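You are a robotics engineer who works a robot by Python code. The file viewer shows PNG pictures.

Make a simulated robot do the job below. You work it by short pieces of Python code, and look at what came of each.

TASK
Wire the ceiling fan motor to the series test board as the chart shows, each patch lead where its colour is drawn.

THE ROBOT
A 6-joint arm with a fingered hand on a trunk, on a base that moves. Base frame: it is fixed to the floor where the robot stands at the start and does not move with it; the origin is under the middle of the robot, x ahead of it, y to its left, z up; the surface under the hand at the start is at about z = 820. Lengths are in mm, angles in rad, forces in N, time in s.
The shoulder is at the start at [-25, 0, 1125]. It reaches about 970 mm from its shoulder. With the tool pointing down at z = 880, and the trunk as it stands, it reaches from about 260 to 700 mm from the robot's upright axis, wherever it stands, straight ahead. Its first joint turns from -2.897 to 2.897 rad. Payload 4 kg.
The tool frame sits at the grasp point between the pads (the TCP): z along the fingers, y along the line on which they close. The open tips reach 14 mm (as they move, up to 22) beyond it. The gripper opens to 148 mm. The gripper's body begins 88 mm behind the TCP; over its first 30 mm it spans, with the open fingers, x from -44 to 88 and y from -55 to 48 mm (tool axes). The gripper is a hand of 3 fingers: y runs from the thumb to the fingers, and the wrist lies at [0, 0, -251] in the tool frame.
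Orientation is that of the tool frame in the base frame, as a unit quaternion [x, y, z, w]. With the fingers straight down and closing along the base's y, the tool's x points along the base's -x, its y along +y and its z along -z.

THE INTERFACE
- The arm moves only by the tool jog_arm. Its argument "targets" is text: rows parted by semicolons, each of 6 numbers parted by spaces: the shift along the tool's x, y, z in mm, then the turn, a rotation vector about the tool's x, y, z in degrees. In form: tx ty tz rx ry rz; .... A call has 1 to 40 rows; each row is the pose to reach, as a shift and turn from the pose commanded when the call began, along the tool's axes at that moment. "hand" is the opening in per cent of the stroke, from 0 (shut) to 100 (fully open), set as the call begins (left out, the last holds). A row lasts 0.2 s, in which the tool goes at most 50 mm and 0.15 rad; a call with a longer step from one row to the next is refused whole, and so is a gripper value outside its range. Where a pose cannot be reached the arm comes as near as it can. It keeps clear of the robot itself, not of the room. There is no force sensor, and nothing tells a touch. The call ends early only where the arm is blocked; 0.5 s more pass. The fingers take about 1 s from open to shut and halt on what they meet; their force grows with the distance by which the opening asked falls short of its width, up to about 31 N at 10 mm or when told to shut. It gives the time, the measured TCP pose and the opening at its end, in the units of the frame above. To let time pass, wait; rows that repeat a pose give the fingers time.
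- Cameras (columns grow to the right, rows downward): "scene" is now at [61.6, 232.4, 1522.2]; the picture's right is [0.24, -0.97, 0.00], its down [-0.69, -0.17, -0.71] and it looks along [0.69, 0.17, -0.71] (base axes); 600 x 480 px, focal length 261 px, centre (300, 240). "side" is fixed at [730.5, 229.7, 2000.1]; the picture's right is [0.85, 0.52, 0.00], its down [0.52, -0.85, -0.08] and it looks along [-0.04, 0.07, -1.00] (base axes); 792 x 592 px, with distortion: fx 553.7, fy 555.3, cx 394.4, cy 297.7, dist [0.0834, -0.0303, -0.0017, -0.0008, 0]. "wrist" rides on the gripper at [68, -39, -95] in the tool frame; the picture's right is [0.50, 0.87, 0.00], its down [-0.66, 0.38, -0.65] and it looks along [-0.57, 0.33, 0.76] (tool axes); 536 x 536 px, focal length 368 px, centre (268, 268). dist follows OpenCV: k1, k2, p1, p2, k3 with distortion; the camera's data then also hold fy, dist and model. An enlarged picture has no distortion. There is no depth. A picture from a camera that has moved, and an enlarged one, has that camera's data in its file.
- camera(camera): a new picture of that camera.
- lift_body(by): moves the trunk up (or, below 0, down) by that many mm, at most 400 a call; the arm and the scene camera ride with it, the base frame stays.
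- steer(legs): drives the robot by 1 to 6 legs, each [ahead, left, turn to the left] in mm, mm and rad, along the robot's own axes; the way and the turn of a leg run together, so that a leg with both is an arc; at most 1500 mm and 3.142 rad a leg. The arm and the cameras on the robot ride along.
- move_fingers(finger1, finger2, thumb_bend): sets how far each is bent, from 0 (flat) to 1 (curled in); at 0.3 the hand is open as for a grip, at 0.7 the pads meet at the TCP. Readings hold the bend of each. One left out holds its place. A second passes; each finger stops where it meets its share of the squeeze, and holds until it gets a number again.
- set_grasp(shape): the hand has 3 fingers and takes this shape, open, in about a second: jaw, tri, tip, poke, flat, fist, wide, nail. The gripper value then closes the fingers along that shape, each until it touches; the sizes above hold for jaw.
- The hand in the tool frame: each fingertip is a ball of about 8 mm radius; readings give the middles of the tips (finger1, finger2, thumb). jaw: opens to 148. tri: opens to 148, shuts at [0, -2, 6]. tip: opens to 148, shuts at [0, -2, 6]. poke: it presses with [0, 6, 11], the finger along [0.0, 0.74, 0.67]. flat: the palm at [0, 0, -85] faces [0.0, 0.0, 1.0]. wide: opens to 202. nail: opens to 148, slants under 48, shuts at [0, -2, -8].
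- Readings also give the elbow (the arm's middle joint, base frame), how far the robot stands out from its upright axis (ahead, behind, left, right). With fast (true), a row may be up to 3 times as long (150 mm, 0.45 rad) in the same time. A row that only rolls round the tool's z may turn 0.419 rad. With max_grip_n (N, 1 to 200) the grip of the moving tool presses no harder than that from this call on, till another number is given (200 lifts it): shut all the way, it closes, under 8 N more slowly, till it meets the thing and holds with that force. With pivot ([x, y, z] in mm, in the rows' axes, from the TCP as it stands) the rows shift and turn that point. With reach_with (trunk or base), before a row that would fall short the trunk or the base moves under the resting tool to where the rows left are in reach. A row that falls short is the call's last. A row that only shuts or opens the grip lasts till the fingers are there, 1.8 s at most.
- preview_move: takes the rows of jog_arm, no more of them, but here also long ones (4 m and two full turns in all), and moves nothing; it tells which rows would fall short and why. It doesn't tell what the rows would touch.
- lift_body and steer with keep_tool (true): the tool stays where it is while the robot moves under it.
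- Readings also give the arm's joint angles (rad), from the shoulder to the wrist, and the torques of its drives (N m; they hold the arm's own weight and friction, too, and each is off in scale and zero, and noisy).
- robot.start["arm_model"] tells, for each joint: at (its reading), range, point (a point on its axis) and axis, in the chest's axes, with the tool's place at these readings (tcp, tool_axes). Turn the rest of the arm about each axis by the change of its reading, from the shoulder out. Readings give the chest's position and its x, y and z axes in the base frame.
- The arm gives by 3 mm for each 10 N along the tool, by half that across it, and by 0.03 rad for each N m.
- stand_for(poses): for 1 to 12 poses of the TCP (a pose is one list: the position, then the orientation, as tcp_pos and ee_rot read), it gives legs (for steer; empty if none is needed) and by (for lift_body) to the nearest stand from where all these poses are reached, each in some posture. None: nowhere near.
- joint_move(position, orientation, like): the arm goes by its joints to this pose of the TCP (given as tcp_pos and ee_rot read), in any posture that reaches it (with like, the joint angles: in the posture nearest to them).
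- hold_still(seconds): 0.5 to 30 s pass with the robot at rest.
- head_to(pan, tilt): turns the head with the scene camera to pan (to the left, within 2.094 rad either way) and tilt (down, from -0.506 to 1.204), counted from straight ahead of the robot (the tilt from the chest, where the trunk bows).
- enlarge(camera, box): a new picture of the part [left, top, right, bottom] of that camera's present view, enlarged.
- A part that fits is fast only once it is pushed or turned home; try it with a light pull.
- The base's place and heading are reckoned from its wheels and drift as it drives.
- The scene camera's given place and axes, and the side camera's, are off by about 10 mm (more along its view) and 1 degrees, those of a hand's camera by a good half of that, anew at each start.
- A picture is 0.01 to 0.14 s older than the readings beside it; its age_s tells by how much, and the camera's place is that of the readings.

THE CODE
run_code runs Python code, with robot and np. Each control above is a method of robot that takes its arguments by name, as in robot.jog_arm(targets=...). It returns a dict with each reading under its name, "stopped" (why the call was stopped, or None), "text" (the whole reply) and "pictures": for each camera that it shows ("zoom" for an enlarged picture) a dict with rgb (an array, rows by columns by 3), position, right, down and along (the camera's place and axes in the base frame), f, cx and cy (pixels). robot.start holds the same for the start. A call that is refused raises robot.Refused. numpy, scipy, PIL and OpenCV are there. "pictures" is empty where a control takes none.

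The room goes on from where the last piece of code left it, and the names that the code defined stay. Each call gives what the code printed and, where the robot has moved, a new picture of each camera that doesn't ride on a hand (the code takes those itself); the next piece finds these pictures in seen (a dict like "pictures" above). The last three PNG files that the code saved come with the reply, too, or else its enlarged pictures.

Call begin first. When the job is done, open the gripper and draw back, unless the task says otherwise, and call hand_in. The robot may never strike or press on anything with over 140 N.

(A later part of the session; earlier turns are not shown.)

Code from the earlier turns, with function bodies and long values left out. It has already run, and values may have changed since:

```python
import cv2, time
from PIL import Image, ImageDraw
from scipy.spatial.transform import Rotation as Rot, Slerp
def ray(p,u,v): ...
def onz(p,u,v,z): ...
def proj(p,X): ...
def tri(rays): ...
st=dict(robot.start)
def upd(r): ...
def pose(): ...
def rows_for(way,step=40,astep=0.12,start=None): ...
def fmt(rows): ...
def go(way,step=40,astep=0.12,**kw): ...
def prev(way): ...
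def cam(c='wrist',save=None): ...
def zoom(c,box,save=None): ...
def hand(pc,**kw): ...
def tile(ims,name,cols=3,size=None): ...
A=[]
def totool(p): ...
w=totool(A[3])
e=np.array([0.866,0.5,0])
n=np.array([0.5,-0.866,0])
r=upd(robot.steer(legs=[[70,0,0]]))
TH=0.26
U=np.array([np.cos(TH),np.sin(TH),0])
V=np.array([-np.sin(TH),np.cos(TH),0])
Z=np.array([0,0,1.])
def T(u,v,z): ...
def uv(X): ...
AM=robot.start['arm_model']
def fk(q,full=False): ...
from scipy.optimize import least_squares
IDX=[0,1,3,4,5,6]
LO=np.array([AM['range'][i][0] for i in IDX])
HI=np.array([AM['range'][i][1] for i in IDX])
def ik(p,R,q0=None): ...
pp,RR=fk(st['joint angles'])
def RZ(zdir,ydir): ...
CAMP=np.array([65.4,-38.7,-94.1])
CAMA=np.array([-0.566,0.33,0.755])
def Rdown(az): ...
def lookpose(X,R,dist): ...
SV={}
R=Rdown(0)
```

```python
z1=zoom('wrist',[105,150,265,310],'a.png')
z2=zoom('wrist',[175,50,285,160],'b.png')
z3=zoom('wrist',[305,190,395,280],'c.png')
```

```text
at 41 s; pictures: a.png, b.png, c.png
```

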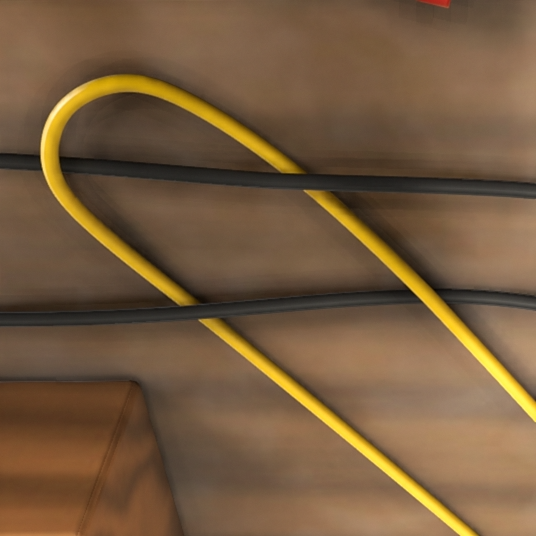

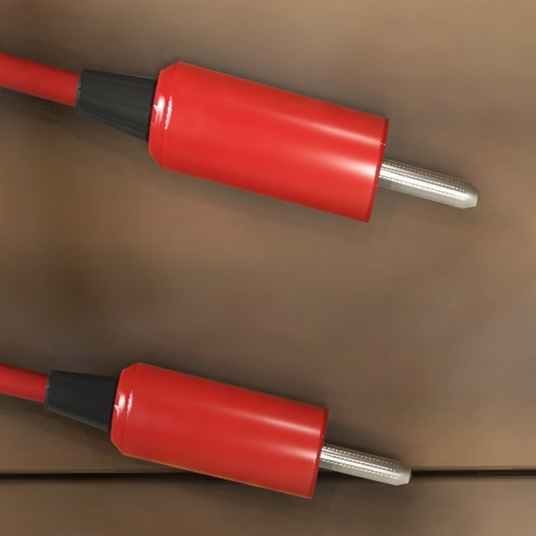

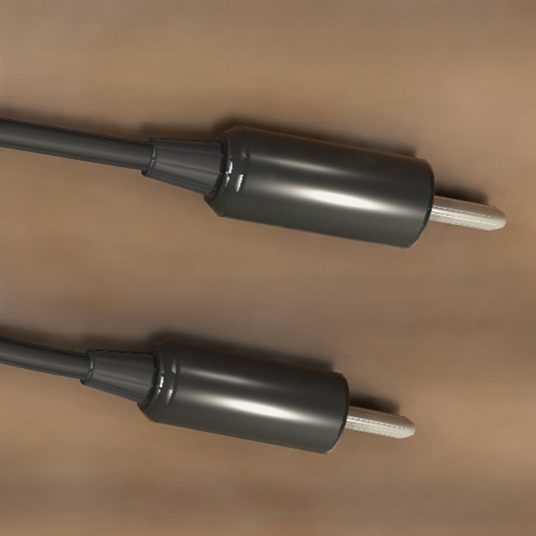

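```python
FD=[np.array([.866,.5,0]),np.array([-.866,.5,0]),np.array([0,-1.,0])]
def handspheres(rs):
    S=[]
    for e,r in zip(FD,rs):
        tip=e*r+[0,0,6]; dj=e*(r+11)+[0,0,-3]; kn=e*(34+0.48*r)+[0,0,-32]; b=e*36+[0,0,-82]
        S+=[(tip,8,'tip'),(dj,9.5,'dj'),((dj+kn)/2,9,'mid'),(kn,11,'kn'),((kn+b)/2,11,'prox'),(b,13,'base')]
    S+=[(np.array([0,0,z]),r,'body') for z,r in[(-118,48),(-150,46),(-190,48),(-251,62)]]
    S+=[(np.array([74,-43,-100]),20,'cam'),(np.array([55,-32,-115]),16,'cam')]
    return S
TZ=826.
def dbox(x,lo,hi):
    d=np.maximum(np.maximum(np.array(lo)-x,x-np.array(hi)),0); return np.linalg.norm(d)
def dseg(x,a,b):
    a=np.array(a,float);b=np.array(b,float);t=np.clip((x-a)@(b-a)/((b-a)@(b-a)),0,1);return np.linalg.norm(x-a-t*(b-a))
ENV=dict(board=([700,42,0],[835,318,888]),chartv=(-385,38),chart=((435,826),(572,1100)),bulb=([797,282,880],[797,282,958]),motor=(815,-117),block=([672,-195,0],[722,-40,870]))
def envd(X):
    x=uv(X); D={}
    D['table']=x[2]-TZ if x[0]>385 else np.hypot(385-x[0],max(0,x[2]-TZ))
    D['board']=dbox(x,*ENV['board']); D['block']=dbox(x,*ENV['block'])
    D['bulb']=dseg(x,*ENV['bulb'])-26
    dv=max(0,x[1]-ENV['chartv'][1],ENV['chartv'][0]-x[1]); D['chart']=np.hypot(dv,dseg(x[[0,2]],*ENV['chart']))
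    dv=max(0,x[1]+25,-330-x[1]); D['strut']=np.hypot(dv,dseg(x[[0,2]],(600,826),(545,1040)))
    rr=np.hypot(x[0]-ENV['motor'][0],x[1]-ENV['motor'][1]); D['motor']=min(np.hypot(max(0,rr-100),max(0,x[2]-905)),np.hypot(max(0,rr-22),max(0,x[2]-960)))
    D['wall']=985-x[0]
    return D
def clear(p,R,rs=(82,82,82),q0=None,skip=(),n=3):
    q,res=ik(p,R,q0); _,_,pts=fk(q,True); out=[]
    S=[(p+R.apply(c),r,nm) for c,r,nm in handspheres(rs) if nm not in skip]
    S+=[(pts[3]+(pts[5]-pts[3])*t,85-25*t,'fore') for t in np.linspace(0,1,8)]
    S+=[(pts[1]+(pts[3]-pts[1])*t,95,'upper') for t in np.linspace(0,1,6)]
    for c,r,nm in S:
        for k,d in envd(c).items(): out.append((round(float(d-r),1),nm,k))
    out.sort(); return q,res,out[:n]
def pathclear(way,rs=(82,82,82),skip=()):
    pa,Ra=pose(); q=np.array(st['joint angles']); worst=(1e9,);wr=0;jump=0
    for pb,Rb in way:
        dv=(Ra.inv()*Rb).as_rotvec(); n=max(1,int(max(np.linalg.norm(pb-pa)/40,np.linalg.norm(dv)/0.2)))
        for i in range(1,n+1):
            q2,res,o=clear(pa+(pb-pa)*i/n,Ra*Rot.from_rotvec(dv*i/n),rs,q,skip); jump=max(jump,abs(q2-q).max()); q=q2
            worst=min(worst,o[0]); wr=max(wr,res)
        pa,Ra=pb,Rb
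    return worst,round(wr,4),round(jump,2),np.round(q,2).tolist()
def sgo(way,rs=None,margin=10,skip=(),**kw):
    if rs is None: rs=[np.hypot(t[0],t[1]) for t in st['fingertips']]
    c=pathclear(way,rs,skip); print('check',c)
    assert c[0][0]>margin and c[1]<0.003 and c[2]<0.7,'unsafe'
    return go(way,**kw)
CAMD=np.array([-0.654,0.378,-0.655])
def lookpose(X,R,dist,up=0.15):
    d=CAMA-up*CAMD; d/=np.linalg.norm(d)
    return np.array(X)-R.apply(CAMP+d*dist)
def tilt(R,axis,deg): return Rot.from_rotvec(np.array(axis)*np.radians(deg))*R
CAL=[]
tg=T(744,180,888)
for az,ax,dg,dist in [(0,V,0,300),(-50,V,0,300),(-100,V,0,300),(-30,V,20,280),(30,U,-20,290),(70,V,0,330)]:
    R=tilt(Rdown(az),ax,dg); p=lookpose(tg,R,dist); print(az,uv(p),clear(p,R))
```

```text
0 [ 659.2  180.  1047.1] (array([ 0. ,  0.2,  0. ,  1.8,  0. ,  1. , -1.1]), np.float64(6.285740060352438e-10), [(75.5, 'dj', 'chart'), (81.0, 'mid', 'chart'), (84.6, 'kn', 'chart')])
-50 [ 689.5  245.  1047.1] (array([-0.1,  0.3,  0. ,  1.7, -0. ,  1. , -0.1]), np.float64(8.427938350530094e-11), [(87.8, 'tip', 'bulb'), (94.0, 'dj', 'bulb'), (104.0, 'mid', 'bulb')])
-100 [ 758.7  263.5 1047.1] (array([-0.1,  0.5,  0. ,  1.4, -0. ,  1.1,  0.8]), np.float64(3.4164756482747323e-11), [(58.3, 'tip', 'bulb'), (69.8, 'dj', 'bulb'), (79.3, 'mid', 'bulb')])
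-30 [ 732.4  217.1 1043.6] (array([-0. ,  0.7,  0. ,  1.1,  0. ,  1.6, -0.5]), np.float64(1.2048584163107448e-08), [(71.5, 'tip', 'bulb'), (77.0, 'dj', 'bulb'), (84.1, 'mid', 'bulb')])
30 [ 675.2  194.2 1043.2] (array([-0.2,  0.3,  0. ,  1.7, -0.4,  1.1, -1.2]), np.float64(3.723140883614482e-10), [(58.1, 'dj', 'bulb'), (63.5, 'tip', 'bulb'), (74.3, 'mid', 'bulb')])
70 [ 709.6   85.1 1072.5] (array([ 0.2,  0.3,  0. ,  1.5,  0. ,  1.1, -2.5]), np.float64(1.435197660558266e-09), [(51.1, 'dj', 'chart'), (56.3, 'mid', 'chart'), (63.0, 'kn', 'chart')])
at 41 s; pictures: none, as the robot has not moved
```

```python
def snap(c='wrist'):
    r=upd(robot.camera(camera=c)); p=dict(r['pictures'][c]); p['P'],p['R']=pose(); p['tips']=np.array(st['fingertips']); return p
p,R=pose(); sgo([(p+[0,0,80],R)])
for az,ax,dg,dist in [(0,V,0,300),(-50,V,0,300),(-100,V,0,300),(-30,V,20,280),(30,U,-20,290),(70,V,0,330)]:
    R=tilt(Rdown(az),ax,dg); p=lookpose(tg,R,dist); sgo([(p,R)],margin=25); CAL.append(snap())
tile(CAL,'a.png',cols=3)
for c in CAL:
    print(c['R'].inv().apply(c['position']-c['P']), np.round(c['R'].inv().apply(c['along']),4).tolist())
```

```text
check ((163.1, 'tip', 'board'), np.float64(0.0), np.float64(0.11), [-0.59, 0.16, 0.0, 1.91, -0.08, 0.97, -0.42])
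at [ 434.1  551.6 1059.1] err [-0.3  1.  -0.3] ang 0.003 w 147.4 q [-0.592, 0.154, 0.0, 1.911, -0.086, 0.969, -0.415]
check ((75.2, 'dj', 'chart'), np.float64(0.0), np.float64(0.11), [0.02, 0.23, 0.0, 1.81, 0.0, 0.97, -1.07])
at [ 590.6  342.  1048.9] err [-0.1 -1.4  1.8] ang 0.002 w 147.4 q [0.023, 0.223, 0.0, 1.815, 0.007, 0.97, -1.079]
check ((87.8, 'tip', 'bulb'), np.float64(0.0), np.float64(0.26), [-0.12, 0.31, 0.0, 1.69, -0.02, 1.02, -0.05])
at [ 603.   415.2 1046.5] err [-0.3  1.2 -0.6] ang 0.003 w 147.4 q [-0.122, 0.307, 0.0, 1.691, -0.021, 1.014, -0.047]
check ((52.6, 'tip', 'bulb'), np.float64(0.0), np.float64(0.22), [-0.14, 0.49, 0.0, 1.38, -0.02, 1.14, 0.84])
at [ 666.5  449.5 1046.2] err [ 1.  -0.2 -0.9] ang 0.007 w 147.4 q [-0.141, 0.489, 0.0, 1.384, -0.026, 1.14, 0.846]
check ((46.5, 'tip', 'bulb'), np.float64(0.0), np.float64(0.25), [-0.05, 0.66, 0.0, 1.12, 0.01, 1.58, -0.48])
at [ 652.9  397.8 1043.1] err [ 1.  -0.3 -0.5] ang 0.007 w 147.4 q [-0.047, 0.66, 0.0, 1.122, 0.016, 1.574, -0.487]
check ((57.6, 'dj', 'bulb'), np.float64(0.0), np.float64(0.15), [-0.2, 0.31, 0.0, 1.75, -0.42, 1.06, -1.15])
at [ 601.8  362.2 1044.8] err [-0.7  0.9  1.6] ang 0.004 w 147.4 q [-0.201, 0.305, 0.0, 1.752, -0.428, 1.065, -1.143]
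check ((51.3, 'dj', 'chart'), np.float64(0.0), np.float64(0.47), [0.2, 0.35, 0.0, 1.54, 0.03, 1.12, -2.49])
at [ 663.5  264.8 1073. ] err [-0.3  0.1  0.5] ang 0.003 w 147.4 q [0.208, 0.346, 0.0, 1.552, 0.035, 1.112, -2.496]
[ 66.3 -36.9 -93.4] [-0.5643, 0.328, 0.7577]
[ 67.6 -36.9 -93.5] [-0.5657, 0.3263, 0.7573]
[ 68.6 -37.6 -93.9] [-0.5644, 0.3291, 0.7569]
[ 67.6 -39.2 -95.8] [-0.5657, 0.327, 0.7571]
[ 65.1 -38.2 -92.9] [-0.5665, 0.327, 0.7565]
[ 67.1 -39.6 -93.1] [-0.5665, 0.3267, 0.7565]
at 56 s; pictures: scene, side, a.png
```

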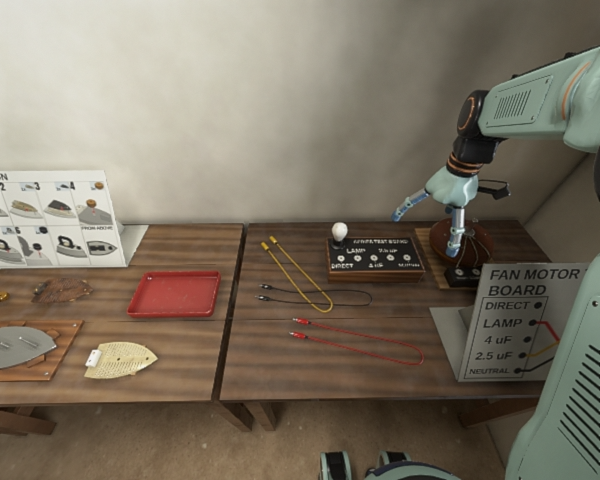

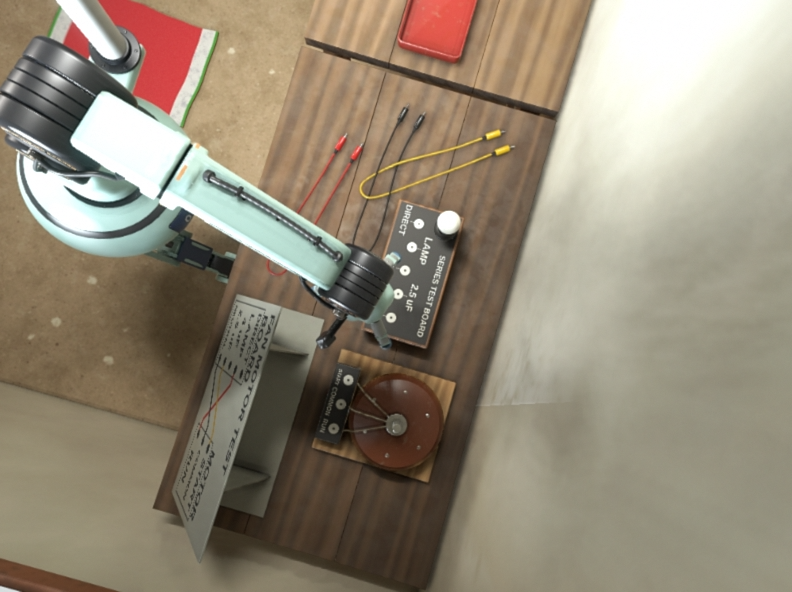

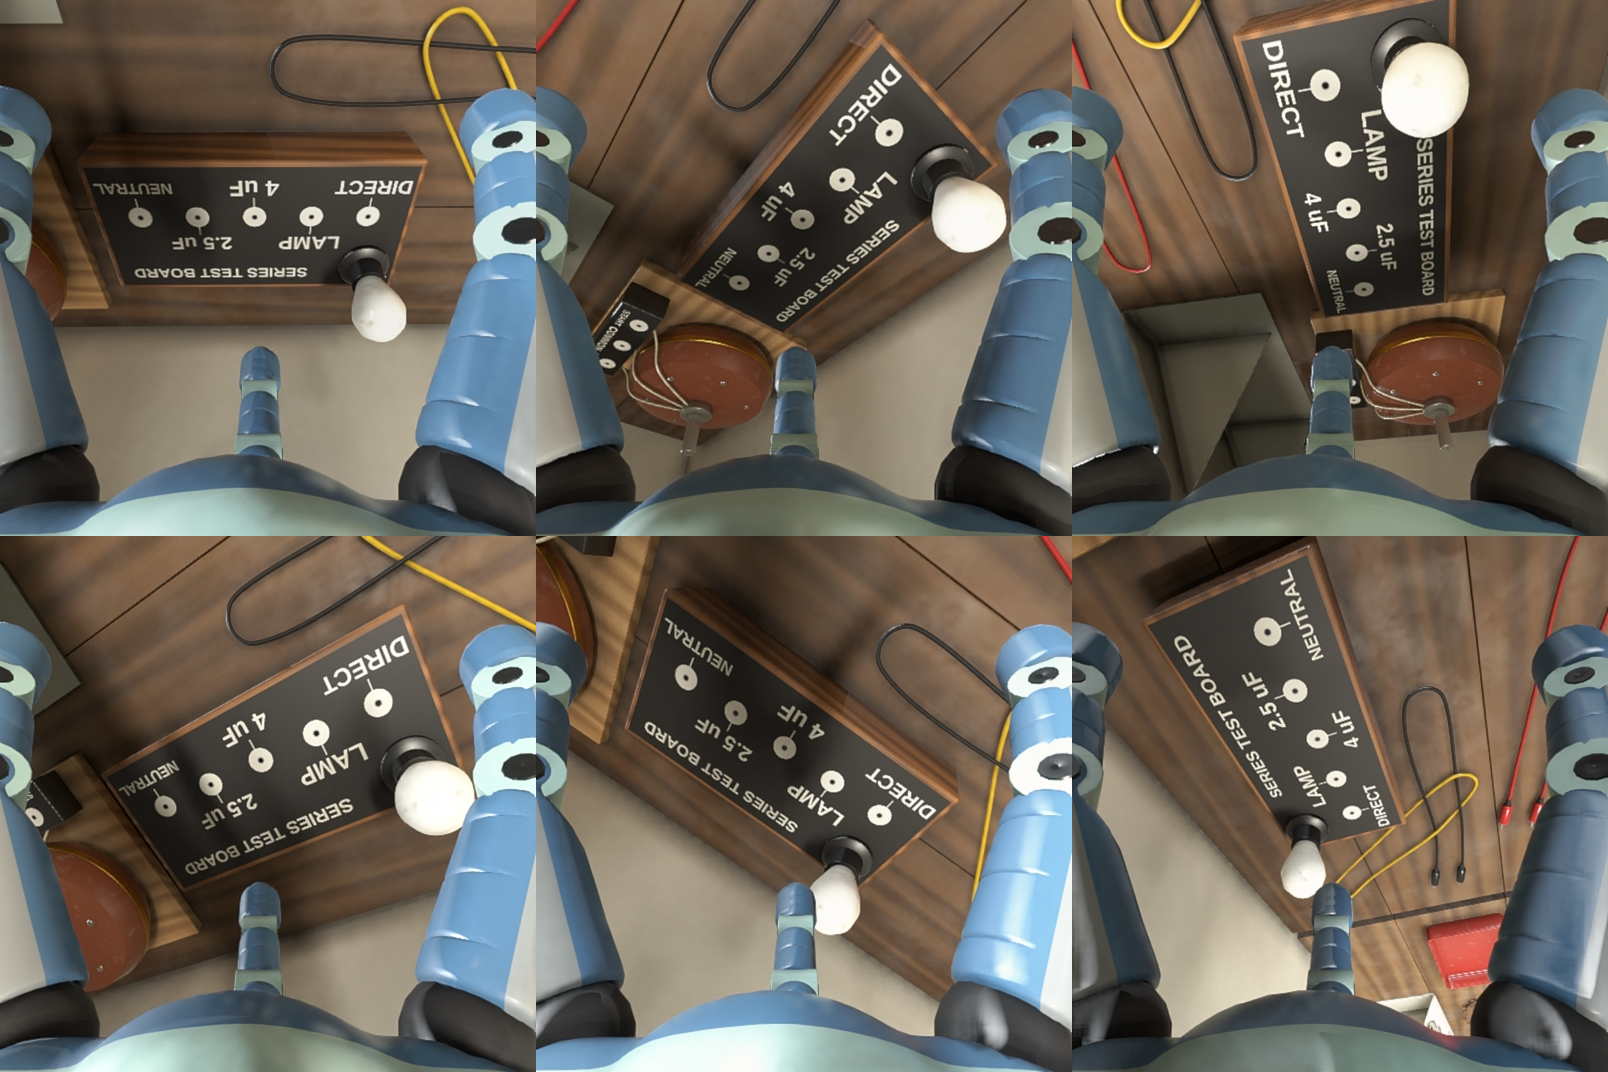

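```python
from scipy import ndimage as ndi
def ring(p,u,v,rad=20):
    im=p['rgb'].astype(float).mean(2); S=4
    x0=max(0,int(u-rad));y0=max(0,int(v-rad)); sub=im[y0:int(v+rad),x0:int(u+rad)]
    sub=cv2.resize(sub,None,fx=S,fy=S,interpolation=cv2.INTER_CUBIC)
    cu,cv_=(u-x0)*S,(v-y0)*S
    yy,xx=np.indices(sub.shape); near=np.hypot(xx-cu,yy-cv_)<rad*S*0.35
    hi=np.percentile(sub[near],75); lo=np.percentile(sub,15); m=ndi.binary_fill_holes(sub>(hi+lo)/2)
    k=max(3,int(rad*S*0.3))|1
    m=cv2.morphologyEx(m.astype(np.uint8),cv2.MORPH_OPEN,cv2.getStructuringElement(cv2.MORPH_ELLIPSE,(k,k)))
    lab,n=ndi.label(m); l=lab[int(cv_),int(cu)]
    c=max(cv2.findContours((lab==l).astype(np.uint8),cv2.RETR_EXTERNAL,cv2.CHAIN_APPROX_NONE)[0],key=len)
    (ex,ey),(a,b),ang=cv2.fitEllipse(c)
    return np.array([x0+(ex+.5)/S,y0+(ey+.5)/S,max(a,b)/S])
seeds=[[(368,216),(311,217),(254,217),(197,217),(140,217)],
[(353,132),(306,180),(266,219),(233,253),(202,283)],
[(253,85),(266,154),(276,208),(285,252),(292,289)],
[(378,167),(316,197),(260,224),(210,248),(165,270)],
[(343,279),(296,245),(249,212),(199,177),(150,141)],
[(280,277),(264,242),(245,203),(223,155),(195,95)]]
OBS=[]
for c,s in zip(CAL,seeds):
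    for j,(u,v) in enumerate(s): OBS.append((c,j,ring(c,u,v)))
def corr(c,x):
    M=np.c_[c['right'],c['down'],c['along']]; M=Rot.from_matrix(M).as_matrix()
    q=dict(c); q['position']=c['position']+M@x[:3]; M2=M@Rot.from_rotvec(x[3:6]).as_matrix()
    q['right'],q['down'],q['along']=M2.T; return q
X0=np.array([T(744,280-50*j,888) for j in range(5)])
def f(x):
    X=x[6:].reshape(-1,3); return np.r_[np.concatenate([proj(corr(c,x),X[j])-o[:2] for c,j,o in OBS]),x[:3]/10,x[3:6]/0.03]
s=least_squares(f,np.r_[np.zeros(6),X0.ravel()],x_scale='jac'); HE=s.x[:6]; SK=s.x[6:].reshape(-1,3)
print(HE[:3],np.degrees(HE[3:]).round(2).tolist(),np.sqrt(np.mean(s.fun**2))); print(np.array([uv(x) for x in SK])); print(s.fun[:60].reshape(6,10))
print([round(o[2]*np.linalg.norm(SK[j]-c['position'])/368.4,1) for c,j,o in OBS[:5]])
```

```text
[ 3.8  3.8 -9.7] [-0.77, 0.45, -1.09] 0.6430262902405154
[[756.2 272.2 882.9]
 [757.2 222.9 883.4]
 [758.4 173.8 883.7]
 [759.6 124.4 883.9]
 [760.8  74.8 884. ]]
[[-1.3  0.4 -1.3  0.3 -1.3  0.2 -1.4 -0.  -1.3 -0.3]
 [-0.2  0.7 -0.   0.6  0.2  0.6  0.5  0.3  0.5  0.2]
 [-1.1 -0.4 -0.8 -0.3 -0.4 -0.1  0.1  0.2  0.4  0.5]
 [ 1.4  0.   1.4 -0.3  1.4 -0.4  1.2 -0.4  1.2 -0.4]
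 [-0.2 -0.3 -0.2 -0.4 -0.1 -0.5  0.  -0.6 -0.1 -0.7]
 [ 0.2 -0.3  0.3  0.   0.4  0.3  0.3  0.5  0.1  0.7]]
[np.float64(21.0), np.float64(20.1), np.float64(19.5), np.float64(20.5), np.float64(22.1)]
at 56 s; pictures: none, as the robot has not moved
```

```python
ENV=dict(board=([712,36,0],[848,314,885]),chartv=(-390,34),chart=((448,822),(586,1096)),bulb=([810,278,880],[810,278,955]),motor=(830,-122),block=([686,-200,0],[738,-45,875]))
TZ=823.
hand(50)
tg=T(712,-120,870)
for az,ax,dg,dist in [(-90,U,-10,330),(-90,U,15,300),(-130,V,-10,300),(-70,U,-25,280)]:
    R=tilt(Rdown(az),ax,dg); p=lookpose(tg,R,dist); print(az,uv(p),clear(p,R,(45,45,45)))
```

```text
tip 50 w 73.0 [0.5, 0.5, 0.5] [[38.9, 21.7, 6.6], [-37.9, 22.4, 6.2], [0.9, -45.3, 6.7]]
-90 [ 711.9   11.4 1034.1] (array([ 0.3,  0.4,  0. ,  1.6, -0.2,  1. ,  0.3]), np.float64(5.132059755146587e-10), [(75.0, 'kn', 'chart'), (76.4, 'prox', 'chart'), (82.9, 'mid', 'chart')])
-90 [ 712.   -79.2 1045.7] (array([ 0.6,  0.6,  0. ,  1.2,  0.3,  1.4, -0.1]), np.float64(3.9714301222554676e-10), [(67.8, 'kn', 'chart'), (73.0, 'mid', 'chart'), (76.0, 'prox', 'chart')])
-130 [ 738.1  -55.  1036.2] (array([ 0.5,  0.5,  0. ,  1.5, -2.9, -0.9, -2.6]), np.float64(0.07467082050559273), [(86.7, 'tip', 'motor'), (90.8, 'dj', 'motor'), (95.2, 'body', 'chart')])
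-70 [686.7   3.3 969.5] (array([ 0.2,  0.5,  0. ,  1.8, -0.6,  0.8,  0.4]), np.float64(3.447019756125374e-14), [(56.4, 'body', 'chart'), (56.6, 'tip', 'board'), (59.6, 'dj', 'board')])
at 58 s; pictures: scene, side
```

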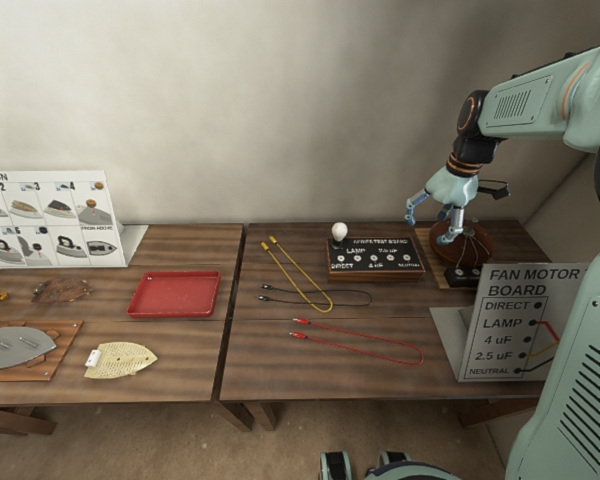

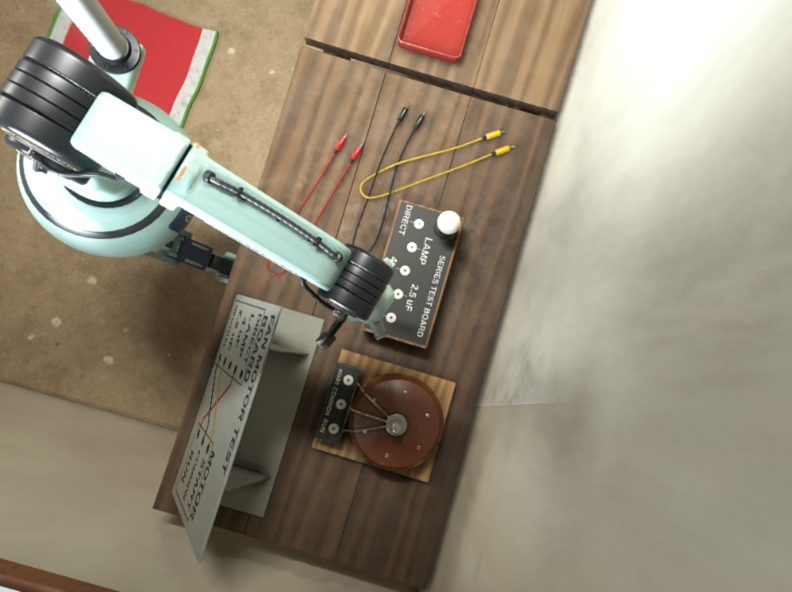

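```python
CAL2=[]
sgo([(T(720,120,1070),Rdown(-10)),(T(720,90,1060),Rdown(-90))],margin=25)
for az,ax,dg,dist in [(-90,U,-10,330),(-90,U,15,300),(-100,V,-10,290),(-80,U,-25,280)]:
    R=tilt(Rdown(az),ax,dg); p=lookpose(tg,R,dist,up=0.2)
    try:
        sgo([(p,R)],margin=35); CAL2.append(snap())
    except AssertionError as e: print(e)
tile(CAL2,'a.png',cols=2)
```

```text
check ((76.4, 'cam', 'chart'), np.float64(0.0), np.float64(0.25), [0.19, 0.38, 0.0, 1.52, 0.03, 1.11, 0.32])
at [ 672.7  271.4 1059.5] err [ 0.  -0.7 -0.5] ang 0.003 w 73.1 q [0.192, 0.384, 0.0, 1.525, 0.03, 1.103, 0.318]
check ((70.5, 'kn', 'chart'), np.float64(0.0), np.float64(0.09), [0.28, 0.41, 0.0, 1.54, -0.15, 1.02, 0.32])
at [ 688.4  183.1 1043.5] err [ 0.2  0.7 -1.2] ang 0.005 w 73.2 q [0.279, 0.414, 0.0, 1.541, -0.157, 1.019, 0.325]
check ((67.2, 'kn', 'chart'), np.float64(0.0), np.float64(0.3), [0.6, 0.67, 0.0, 1.11, 0.29, 1.41, -0.16])
at [ 712.2   92.1 1050.4] err [ 0.1 -0.8  0.7] ang 0.01 w 73.2 q [0.607, 0.665, 0.0, 1.115, 0.297, 1.41, -0.166]
check ((53.6, 'body', 'chart'), np.float64(0.0), np.float64(0.56), [0.5, 0.4, 0.0, 1.64, 0.2, 0.85, 0.09])
at [ 687.3  127.  1027.8] err [ 0.8 -0.2  0.2] ang 0.011 w 73.2 q [0.496, 0.394, 0.0, 1.639, 0.187, 0.848, 0.099]
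check ((58.1, 'body', 'chart'), np.float64(0.0), np.float64(0.26), [0.16, 0.47, 0.0, 1.72, -0.57, 0.83, 0.57])
at [678.1 180.7 979. ] err [ 0.2  1.5 -0.3] ang 0.009 w 73.2 q [0.162, 0.463, 0.0, 1.73, -0.569, 0.82, 0.576]
at 68 s; pictures: scene, side, a.png
```

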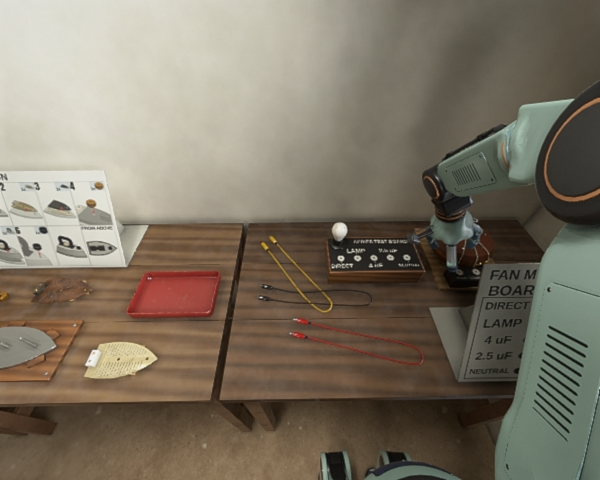

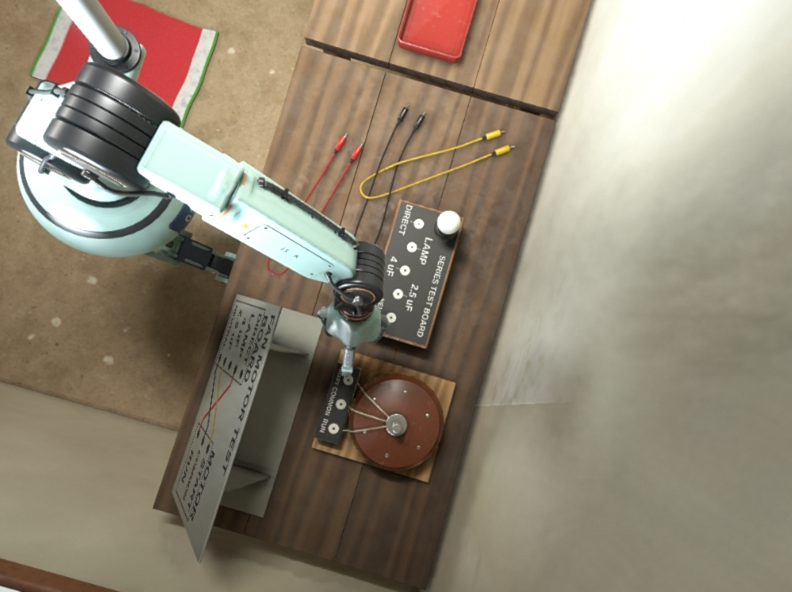

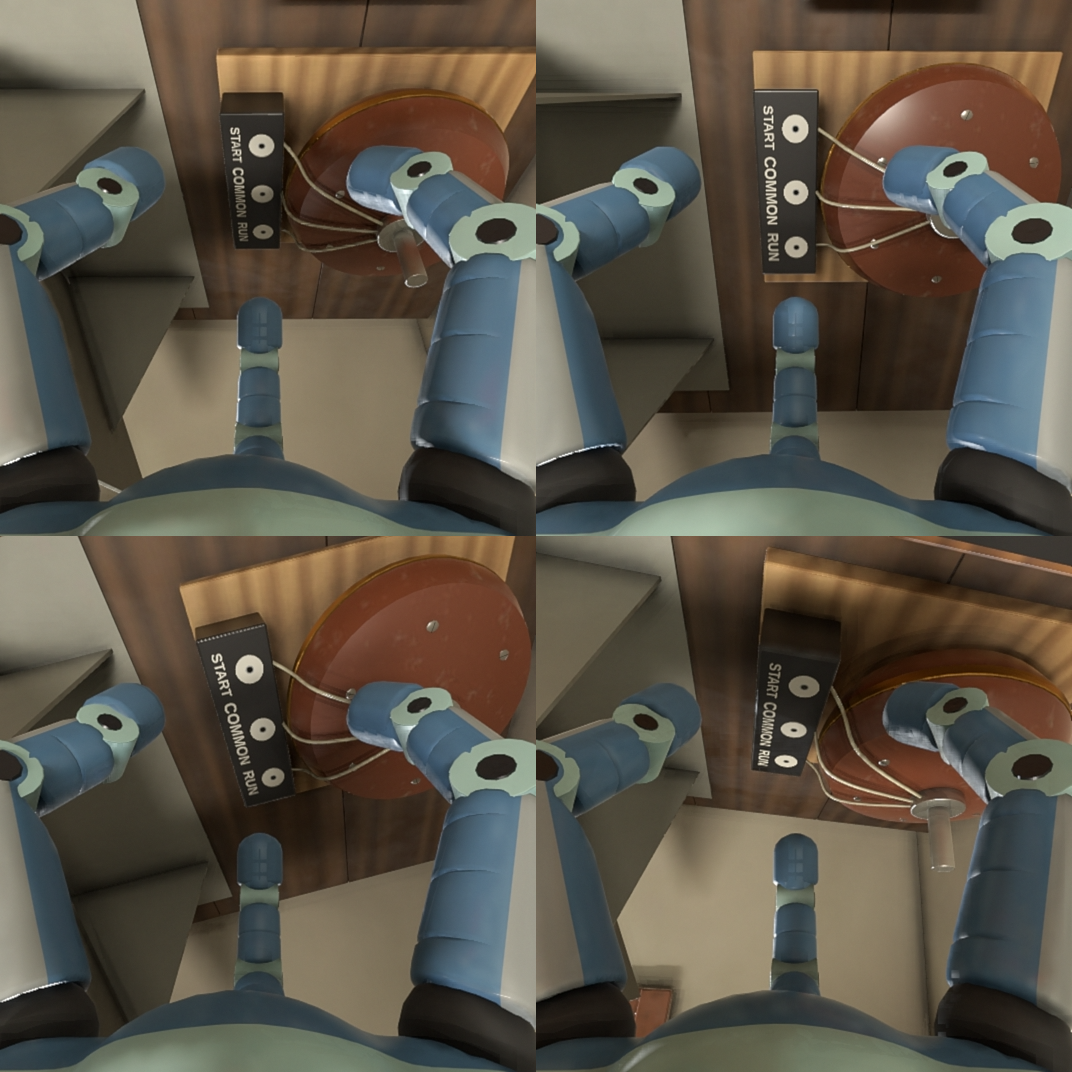

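```python
seeds2=[[(261,146),(262,193),(263,232)],[(259,129),(259,193),(260,247)],[(249,133),(262,193),(273,241)],[(267,150),(257,194),(250,226)]]
for c,s in zip(CAL2,seeds2):
    for j,(u,v) in enumerate(s): OBS.append((c,5+j,ring(c,u,v,18)))
CN=np.array([68,-39,-95.])
allc=CAL+CAL2
print(np.mean([c['R'].inv().apply(c['position']-c['P']) for c in allc],0))
Mt=Rot.from_matrix(np.array([c['R'].inv().as_matrix()@np.c_[c['right'],c['down'],c['along']] for c in allc])).mean(); print(Mt.as_matrix().round(4).tolist())
ids={id(c):i for i,c in enumerate(allc)}
def f(x):
    he=x[:6]; b=x[6:10]; m=x[10:14]; pp=x[14:].reshape(-1,6)
    X=[b[:3]+50*(2-j)*np.array([-np.sin(b[3]),np.cos(b[3]),0]) for j in range(5)]+[m[:3]+50*(1-j)*np.array([-np.sin(m[3]),np.cos(m[3]),0]) for j in range(3)]
    cs=[corr(c,he+pp[i]) for i,c in enumerate(allc)]
    f.X=np.array(X)
    return np.r_[np.concatenate([(proj(cs[ids[id(c)]],X[j])-o[:2])/0.2 for c,j,o in OBS]),he[:3]/5,he[3:]/0.012,(pp[:,:3]/0.7).ravel(),(pp[:,3:]/0.002).ravel()]
x0=np.r_[np.zeros(6),T(758,174,884),TH,T(712,-120,870),TH,np.zeros(6*len(allc))]
s=least_squares(f,x0,x_scale='jac'); f(s.x); HE=s.x[:6]; SK=f.X
cov=np.linalg.inv(s.jac.T@s.jac)
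print(HE[:3],np.degrees(HE[3:]).round(2).tolist(),np.sqrt(np.mean(s.fun**2)),np.sqrt(np.diag(cov))[:13].round(3).tolist()); print(np.array([uv(x) for x in SK]),s.x[9],s.x[13])
print(s.x[14:].reshape(-1,6)*[1,1,1,1000,1000,1000])
print('cam in tool',CN+Mt.apply(HE[:3]))
for nm,(u,v) in dict(r1=(313,174,),).items(): pass
a,b,c5=corr(SV['a'],HE),corr(SV['b'],HE),corr(CAL[5],HE)
for nm,pa,pb in [('r1tip',(312.5,174.5),(273,91)),('r2tip',(276,207),(259.5,148)),('k1tip',(333.5,302.5),(390,227)),('k2tip',(308,323),(375,261.5))]:
    X,e=tri([ray(a,*pa),ray(b,*pb)]); print(nm,uv(X),e)
X,e=tri([ray(corr(CAL2[0],HE),416,281),ray(corr(CAL2[3],HE),407,333),ray(corr(CAL[1],HE),152,452),ray(corr(CAL[2],HE),372,447)]); print('shaft',uv(X),e)
X,e=tri([ray(corr(CAL2[0],HE),143,90),ray(corr(CAL2[1],HE),145,94),ray(corr(CAL2[2],HE),111,115),ray(corr(CAL2[3],HE),124,41)]); print('strut foot',uv(X),e)
X,e=tri([ray(corr(CAL[0],HE),379,314),ray(corr(CAL[1],HE),433,214),ray(corr(CAL[2],HE),353,90),ray(corr(CAL[3],HE),435,261)]); print('bulb',uv(X),e)
```

```text
[ 67.5 -38.2 -93.8]
[[0.5002, -0.6554, -0.5658], [0.8659, 0.3782, 0.3274], [-0.0005, -0.6537, 0.7567]]
[  2.2   3.6 -11.7] [-0.65, 0.53, 0.15] 0.41675242014019315 [1.41, 1.266, 1.167, 0.002, 0.005, 0.007, 0.461, 0.449, 1.453, 0.008, 0.696, 0.668, 1.347]
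[[ 758.   273.   880.9]
 [ 758.2  223.   880.9]
 [ 758.4  173.   880.9]
 [ 758.7  123.   880.9]
 [ 758.9   73.   880.9]
 [ 712.4  -71.9  869.1]
 [ 712.7 -121.9  869.1]
 [ 712.9 -171.9  869.1]] 0.2642881847036587 0.26497389663785625
[[-0.8  0.1 -0.3 -0.1 -2.2 -0. ]
 [-0.   0.3  0.1 -0.7  0.1 -0.2]
 [-0.3 -0.  -0.3 -0.4  0.5 -1.3]
 [ 0.8  0.2  0.3 -0.5  1.7  1.2]
 [ 0.3 -0.1 -0.2  0.5  0.7 -0.6]
 [ 0.1 -0.1  0.3 -0.  -0.3  1. ]
 [-0.1 -0.3 -0.1  0.9 -0.1 -0.3]
 [ 0.   0.2 -0.2 -0.7 -0.1  0.2]
 [ 0.4 -0.2  0.   0.5  1.3 -0.2]
 [-0.3  0.   0.1  0.2 -1.4  0.1]]
cam in tool [  73.4  -39.5 -106.2]
r1tip [554.7 431.2 816.2] [0.2, 0.2]
r2tip [595.1 421.5 816.1] [0.4, 0.4]
k1tip [667.8 536.9 814.8] [0.1, 0.1]
k2tip [706.9 530.6 816.8] [0.4, 0.4]
shaft [ 826.  -117.3  970. ] [2.5, 0.8, 1.1, 2.2]
strut foot [613.6 -49.4 822.4] [0.6, 0.8, 1.4, 1.1]
bulb [813.4 279.4 945.1] [1.0, 1.5, 1.1, 1.0]
at 68 s; pictures: none, as the robot has not moved
```

```python
ENV=dict(board=([712,36,0],[848,314,882]),chartv=(-390,34),chart=((448,822),(586,1096)),bulb=([813,279,880],[813,279,946]),motor=(826,-120),block=([686,-200,0],[738,-45,870]))
TZ=820.
sgo([(T(700,80,1050),Rdown(-80)),(T(640,200,1060),Rdown(0)),(T(520,400,1000),Rdown(60))],margin=25)
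FT=[]
for pc in [100,80,60,40,25,14]:
    hand(pc); robot.hold_still(seconds=0.5); FT.append(snap())
tile(FT,'a.png',cols=3)
```

```text
check ((73.3, 'prox', 'chart'), np.float64(0.0), np.float64(0.33), [-0.59, 0.14, 0.0, 2.14, -0.11, 0.75, -1.43])
at [399.4 519.7 999.2] err [-0.3 -0.5 -0.8] ang 0.01 w 73.2 q [-0.599, 0.147, 0.0, 2.138, -0.119, 0.752, -1.412]
tip 100 w 147.3 [0.3, 0.3, 0.3] [[71.3, 40.8, 5.7], [-71.2, 40.0, 5.9], [0.6, -82.2, 5.6]]
tip 80 w 111.6 [0.39, 0.39, 0.4] [[56.7, 32.2, 6.3], [-57.0, 33.5, 5.5], [0.1, -67.1, 5.5]]
tip 60 w 87.8 [0.46, 0.46, 0.46] [[45.6, 26.0, 5.9], [-45.1, 26.0, 5.8], [0.1, -52.5, 6.3]]
tip 40 w 59.6 [0.54, 0.54, 0.54] [[32.1, 18.3, 6.1], [-33.3, 18.8, 5.1], [-0.4, -37.3, 5.7]]
tip 25 w 36.1 [0.61, 0.61, 0.6] [[22.3, 13.6, 5.6], [-22.1, 13.0, 5.7], [0.0, -25.6, 5.9]]
tip 14 w 21.0 [0.68, 0.68, 0.64] [[12.4, 6.6, 3.9], [-12.1, 7.0, 3.7], [-0.4, -15.8, 3.8]]
at 84 s; pictures: scene, side, a.png
```

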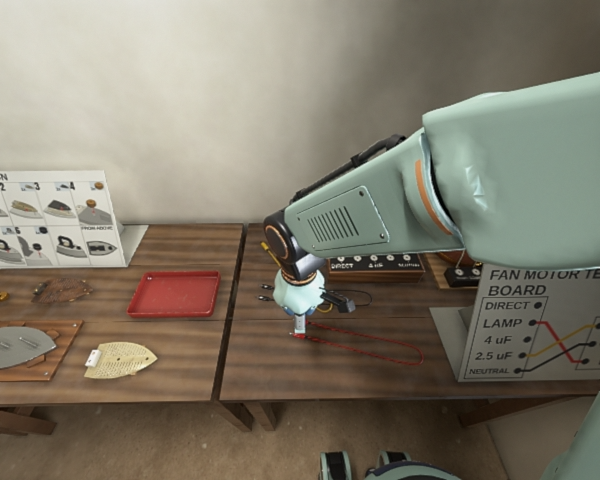

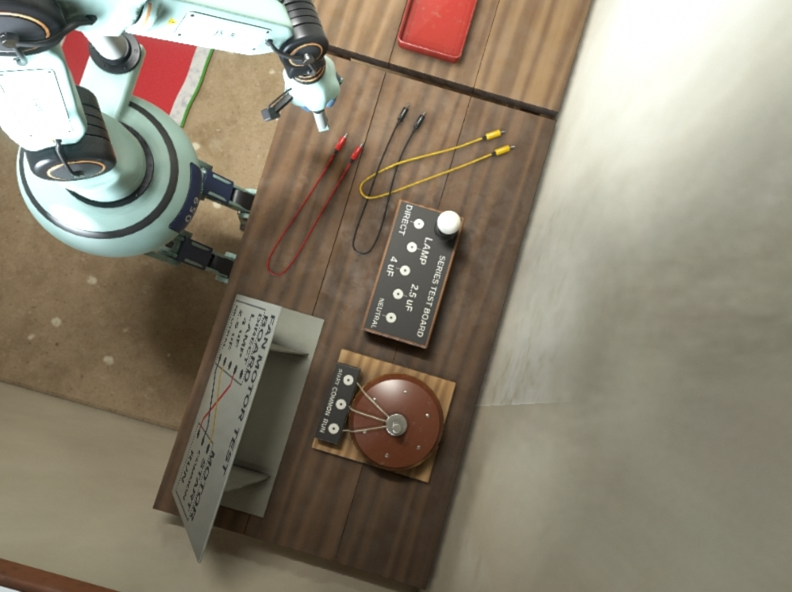

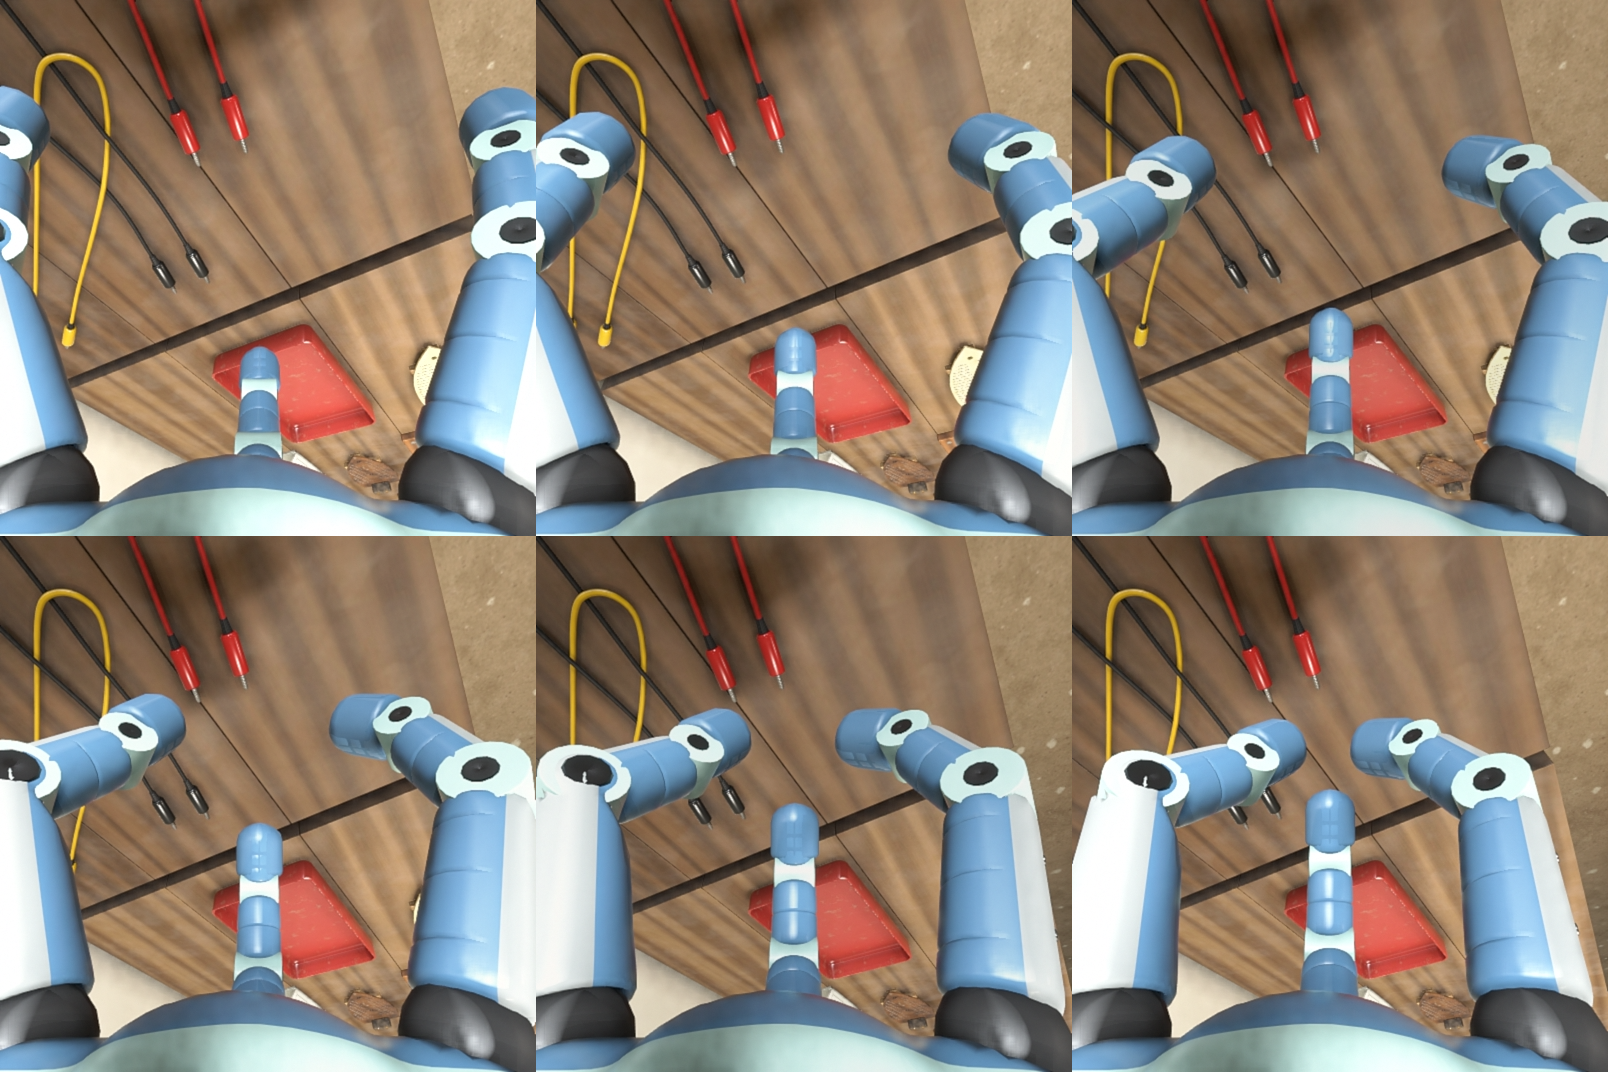

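```python
MN=Rot.from_matrix(np.c_[[.5,.866,0],[-.655,.378,-.654],[-.566,.327,.757]]).as_matrix()
def toolcam(p,he):
    q=dict(p); q['position']=CN.copy(); q['right'],q['down'],q['along']=MN.T; return corr(q,he)
def overlay(p,cq,pts,S=2):
    im=Image.fromarray(p['rgb']).resize((p['rgb'].shape[1]*S,p['rgb'].shape[0]*S),Image.LANCZOS); d=ImageDraw.Draw(im)
    for X,r in pts:
        X=np.array(X,float); a=X-cq['position']; a/=np.linalg.norm(a); e1=np.cross(a,[.3,.5,.8]);e1/=np.linalg.norm(e1);e2=np.cross(a,e1)
        P=[tuple(proj(cq,X+r*(e1*np.cos(t)+e2*np.sin(t)))*S) for t in np.linspace(0,2*np.pi,30)]; d.line(P,fill=(0,255,0))
    return im
ims=[overlay(p,toolcam(p,HE),[(t,8) for t in p['tips']]).crop((0,140,1072,780)) for p in FT]
tile(ims[1:2]+ims[3:],'a.png',cols=2)
for p in FT: print(p['tips'].tolist())
```

```text
[[71.3, 40.8, 5.7], [-71.2, 40.0, 5.9], [0.6, -82.2, 5.6]]
[[56.7, 32.2, 6.3], [-57.0, 33.5, 5.5], [0.1, -67.1, 5.5]]
[[45.6, 26.0, 5.9], [-45.1, 26.0, 5.8], [0.1, -52.5, 6.3]]
[[32.1, 18.3, 6.1], [-33.3, 18.8, 5.1], [-0.4, -37.3, 5.7]]
[[22.3, 13.6, 5.6], [-22.1, 13.0, 5.7], [0.0, -25.6, 5.9]]
[[12.4, 6.6, 3.9], [-12.1, 7.0, 3.7], [-0.4, -15.8, 3.8]]
at 84 s; pictures: none, as the robot has not moved
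```

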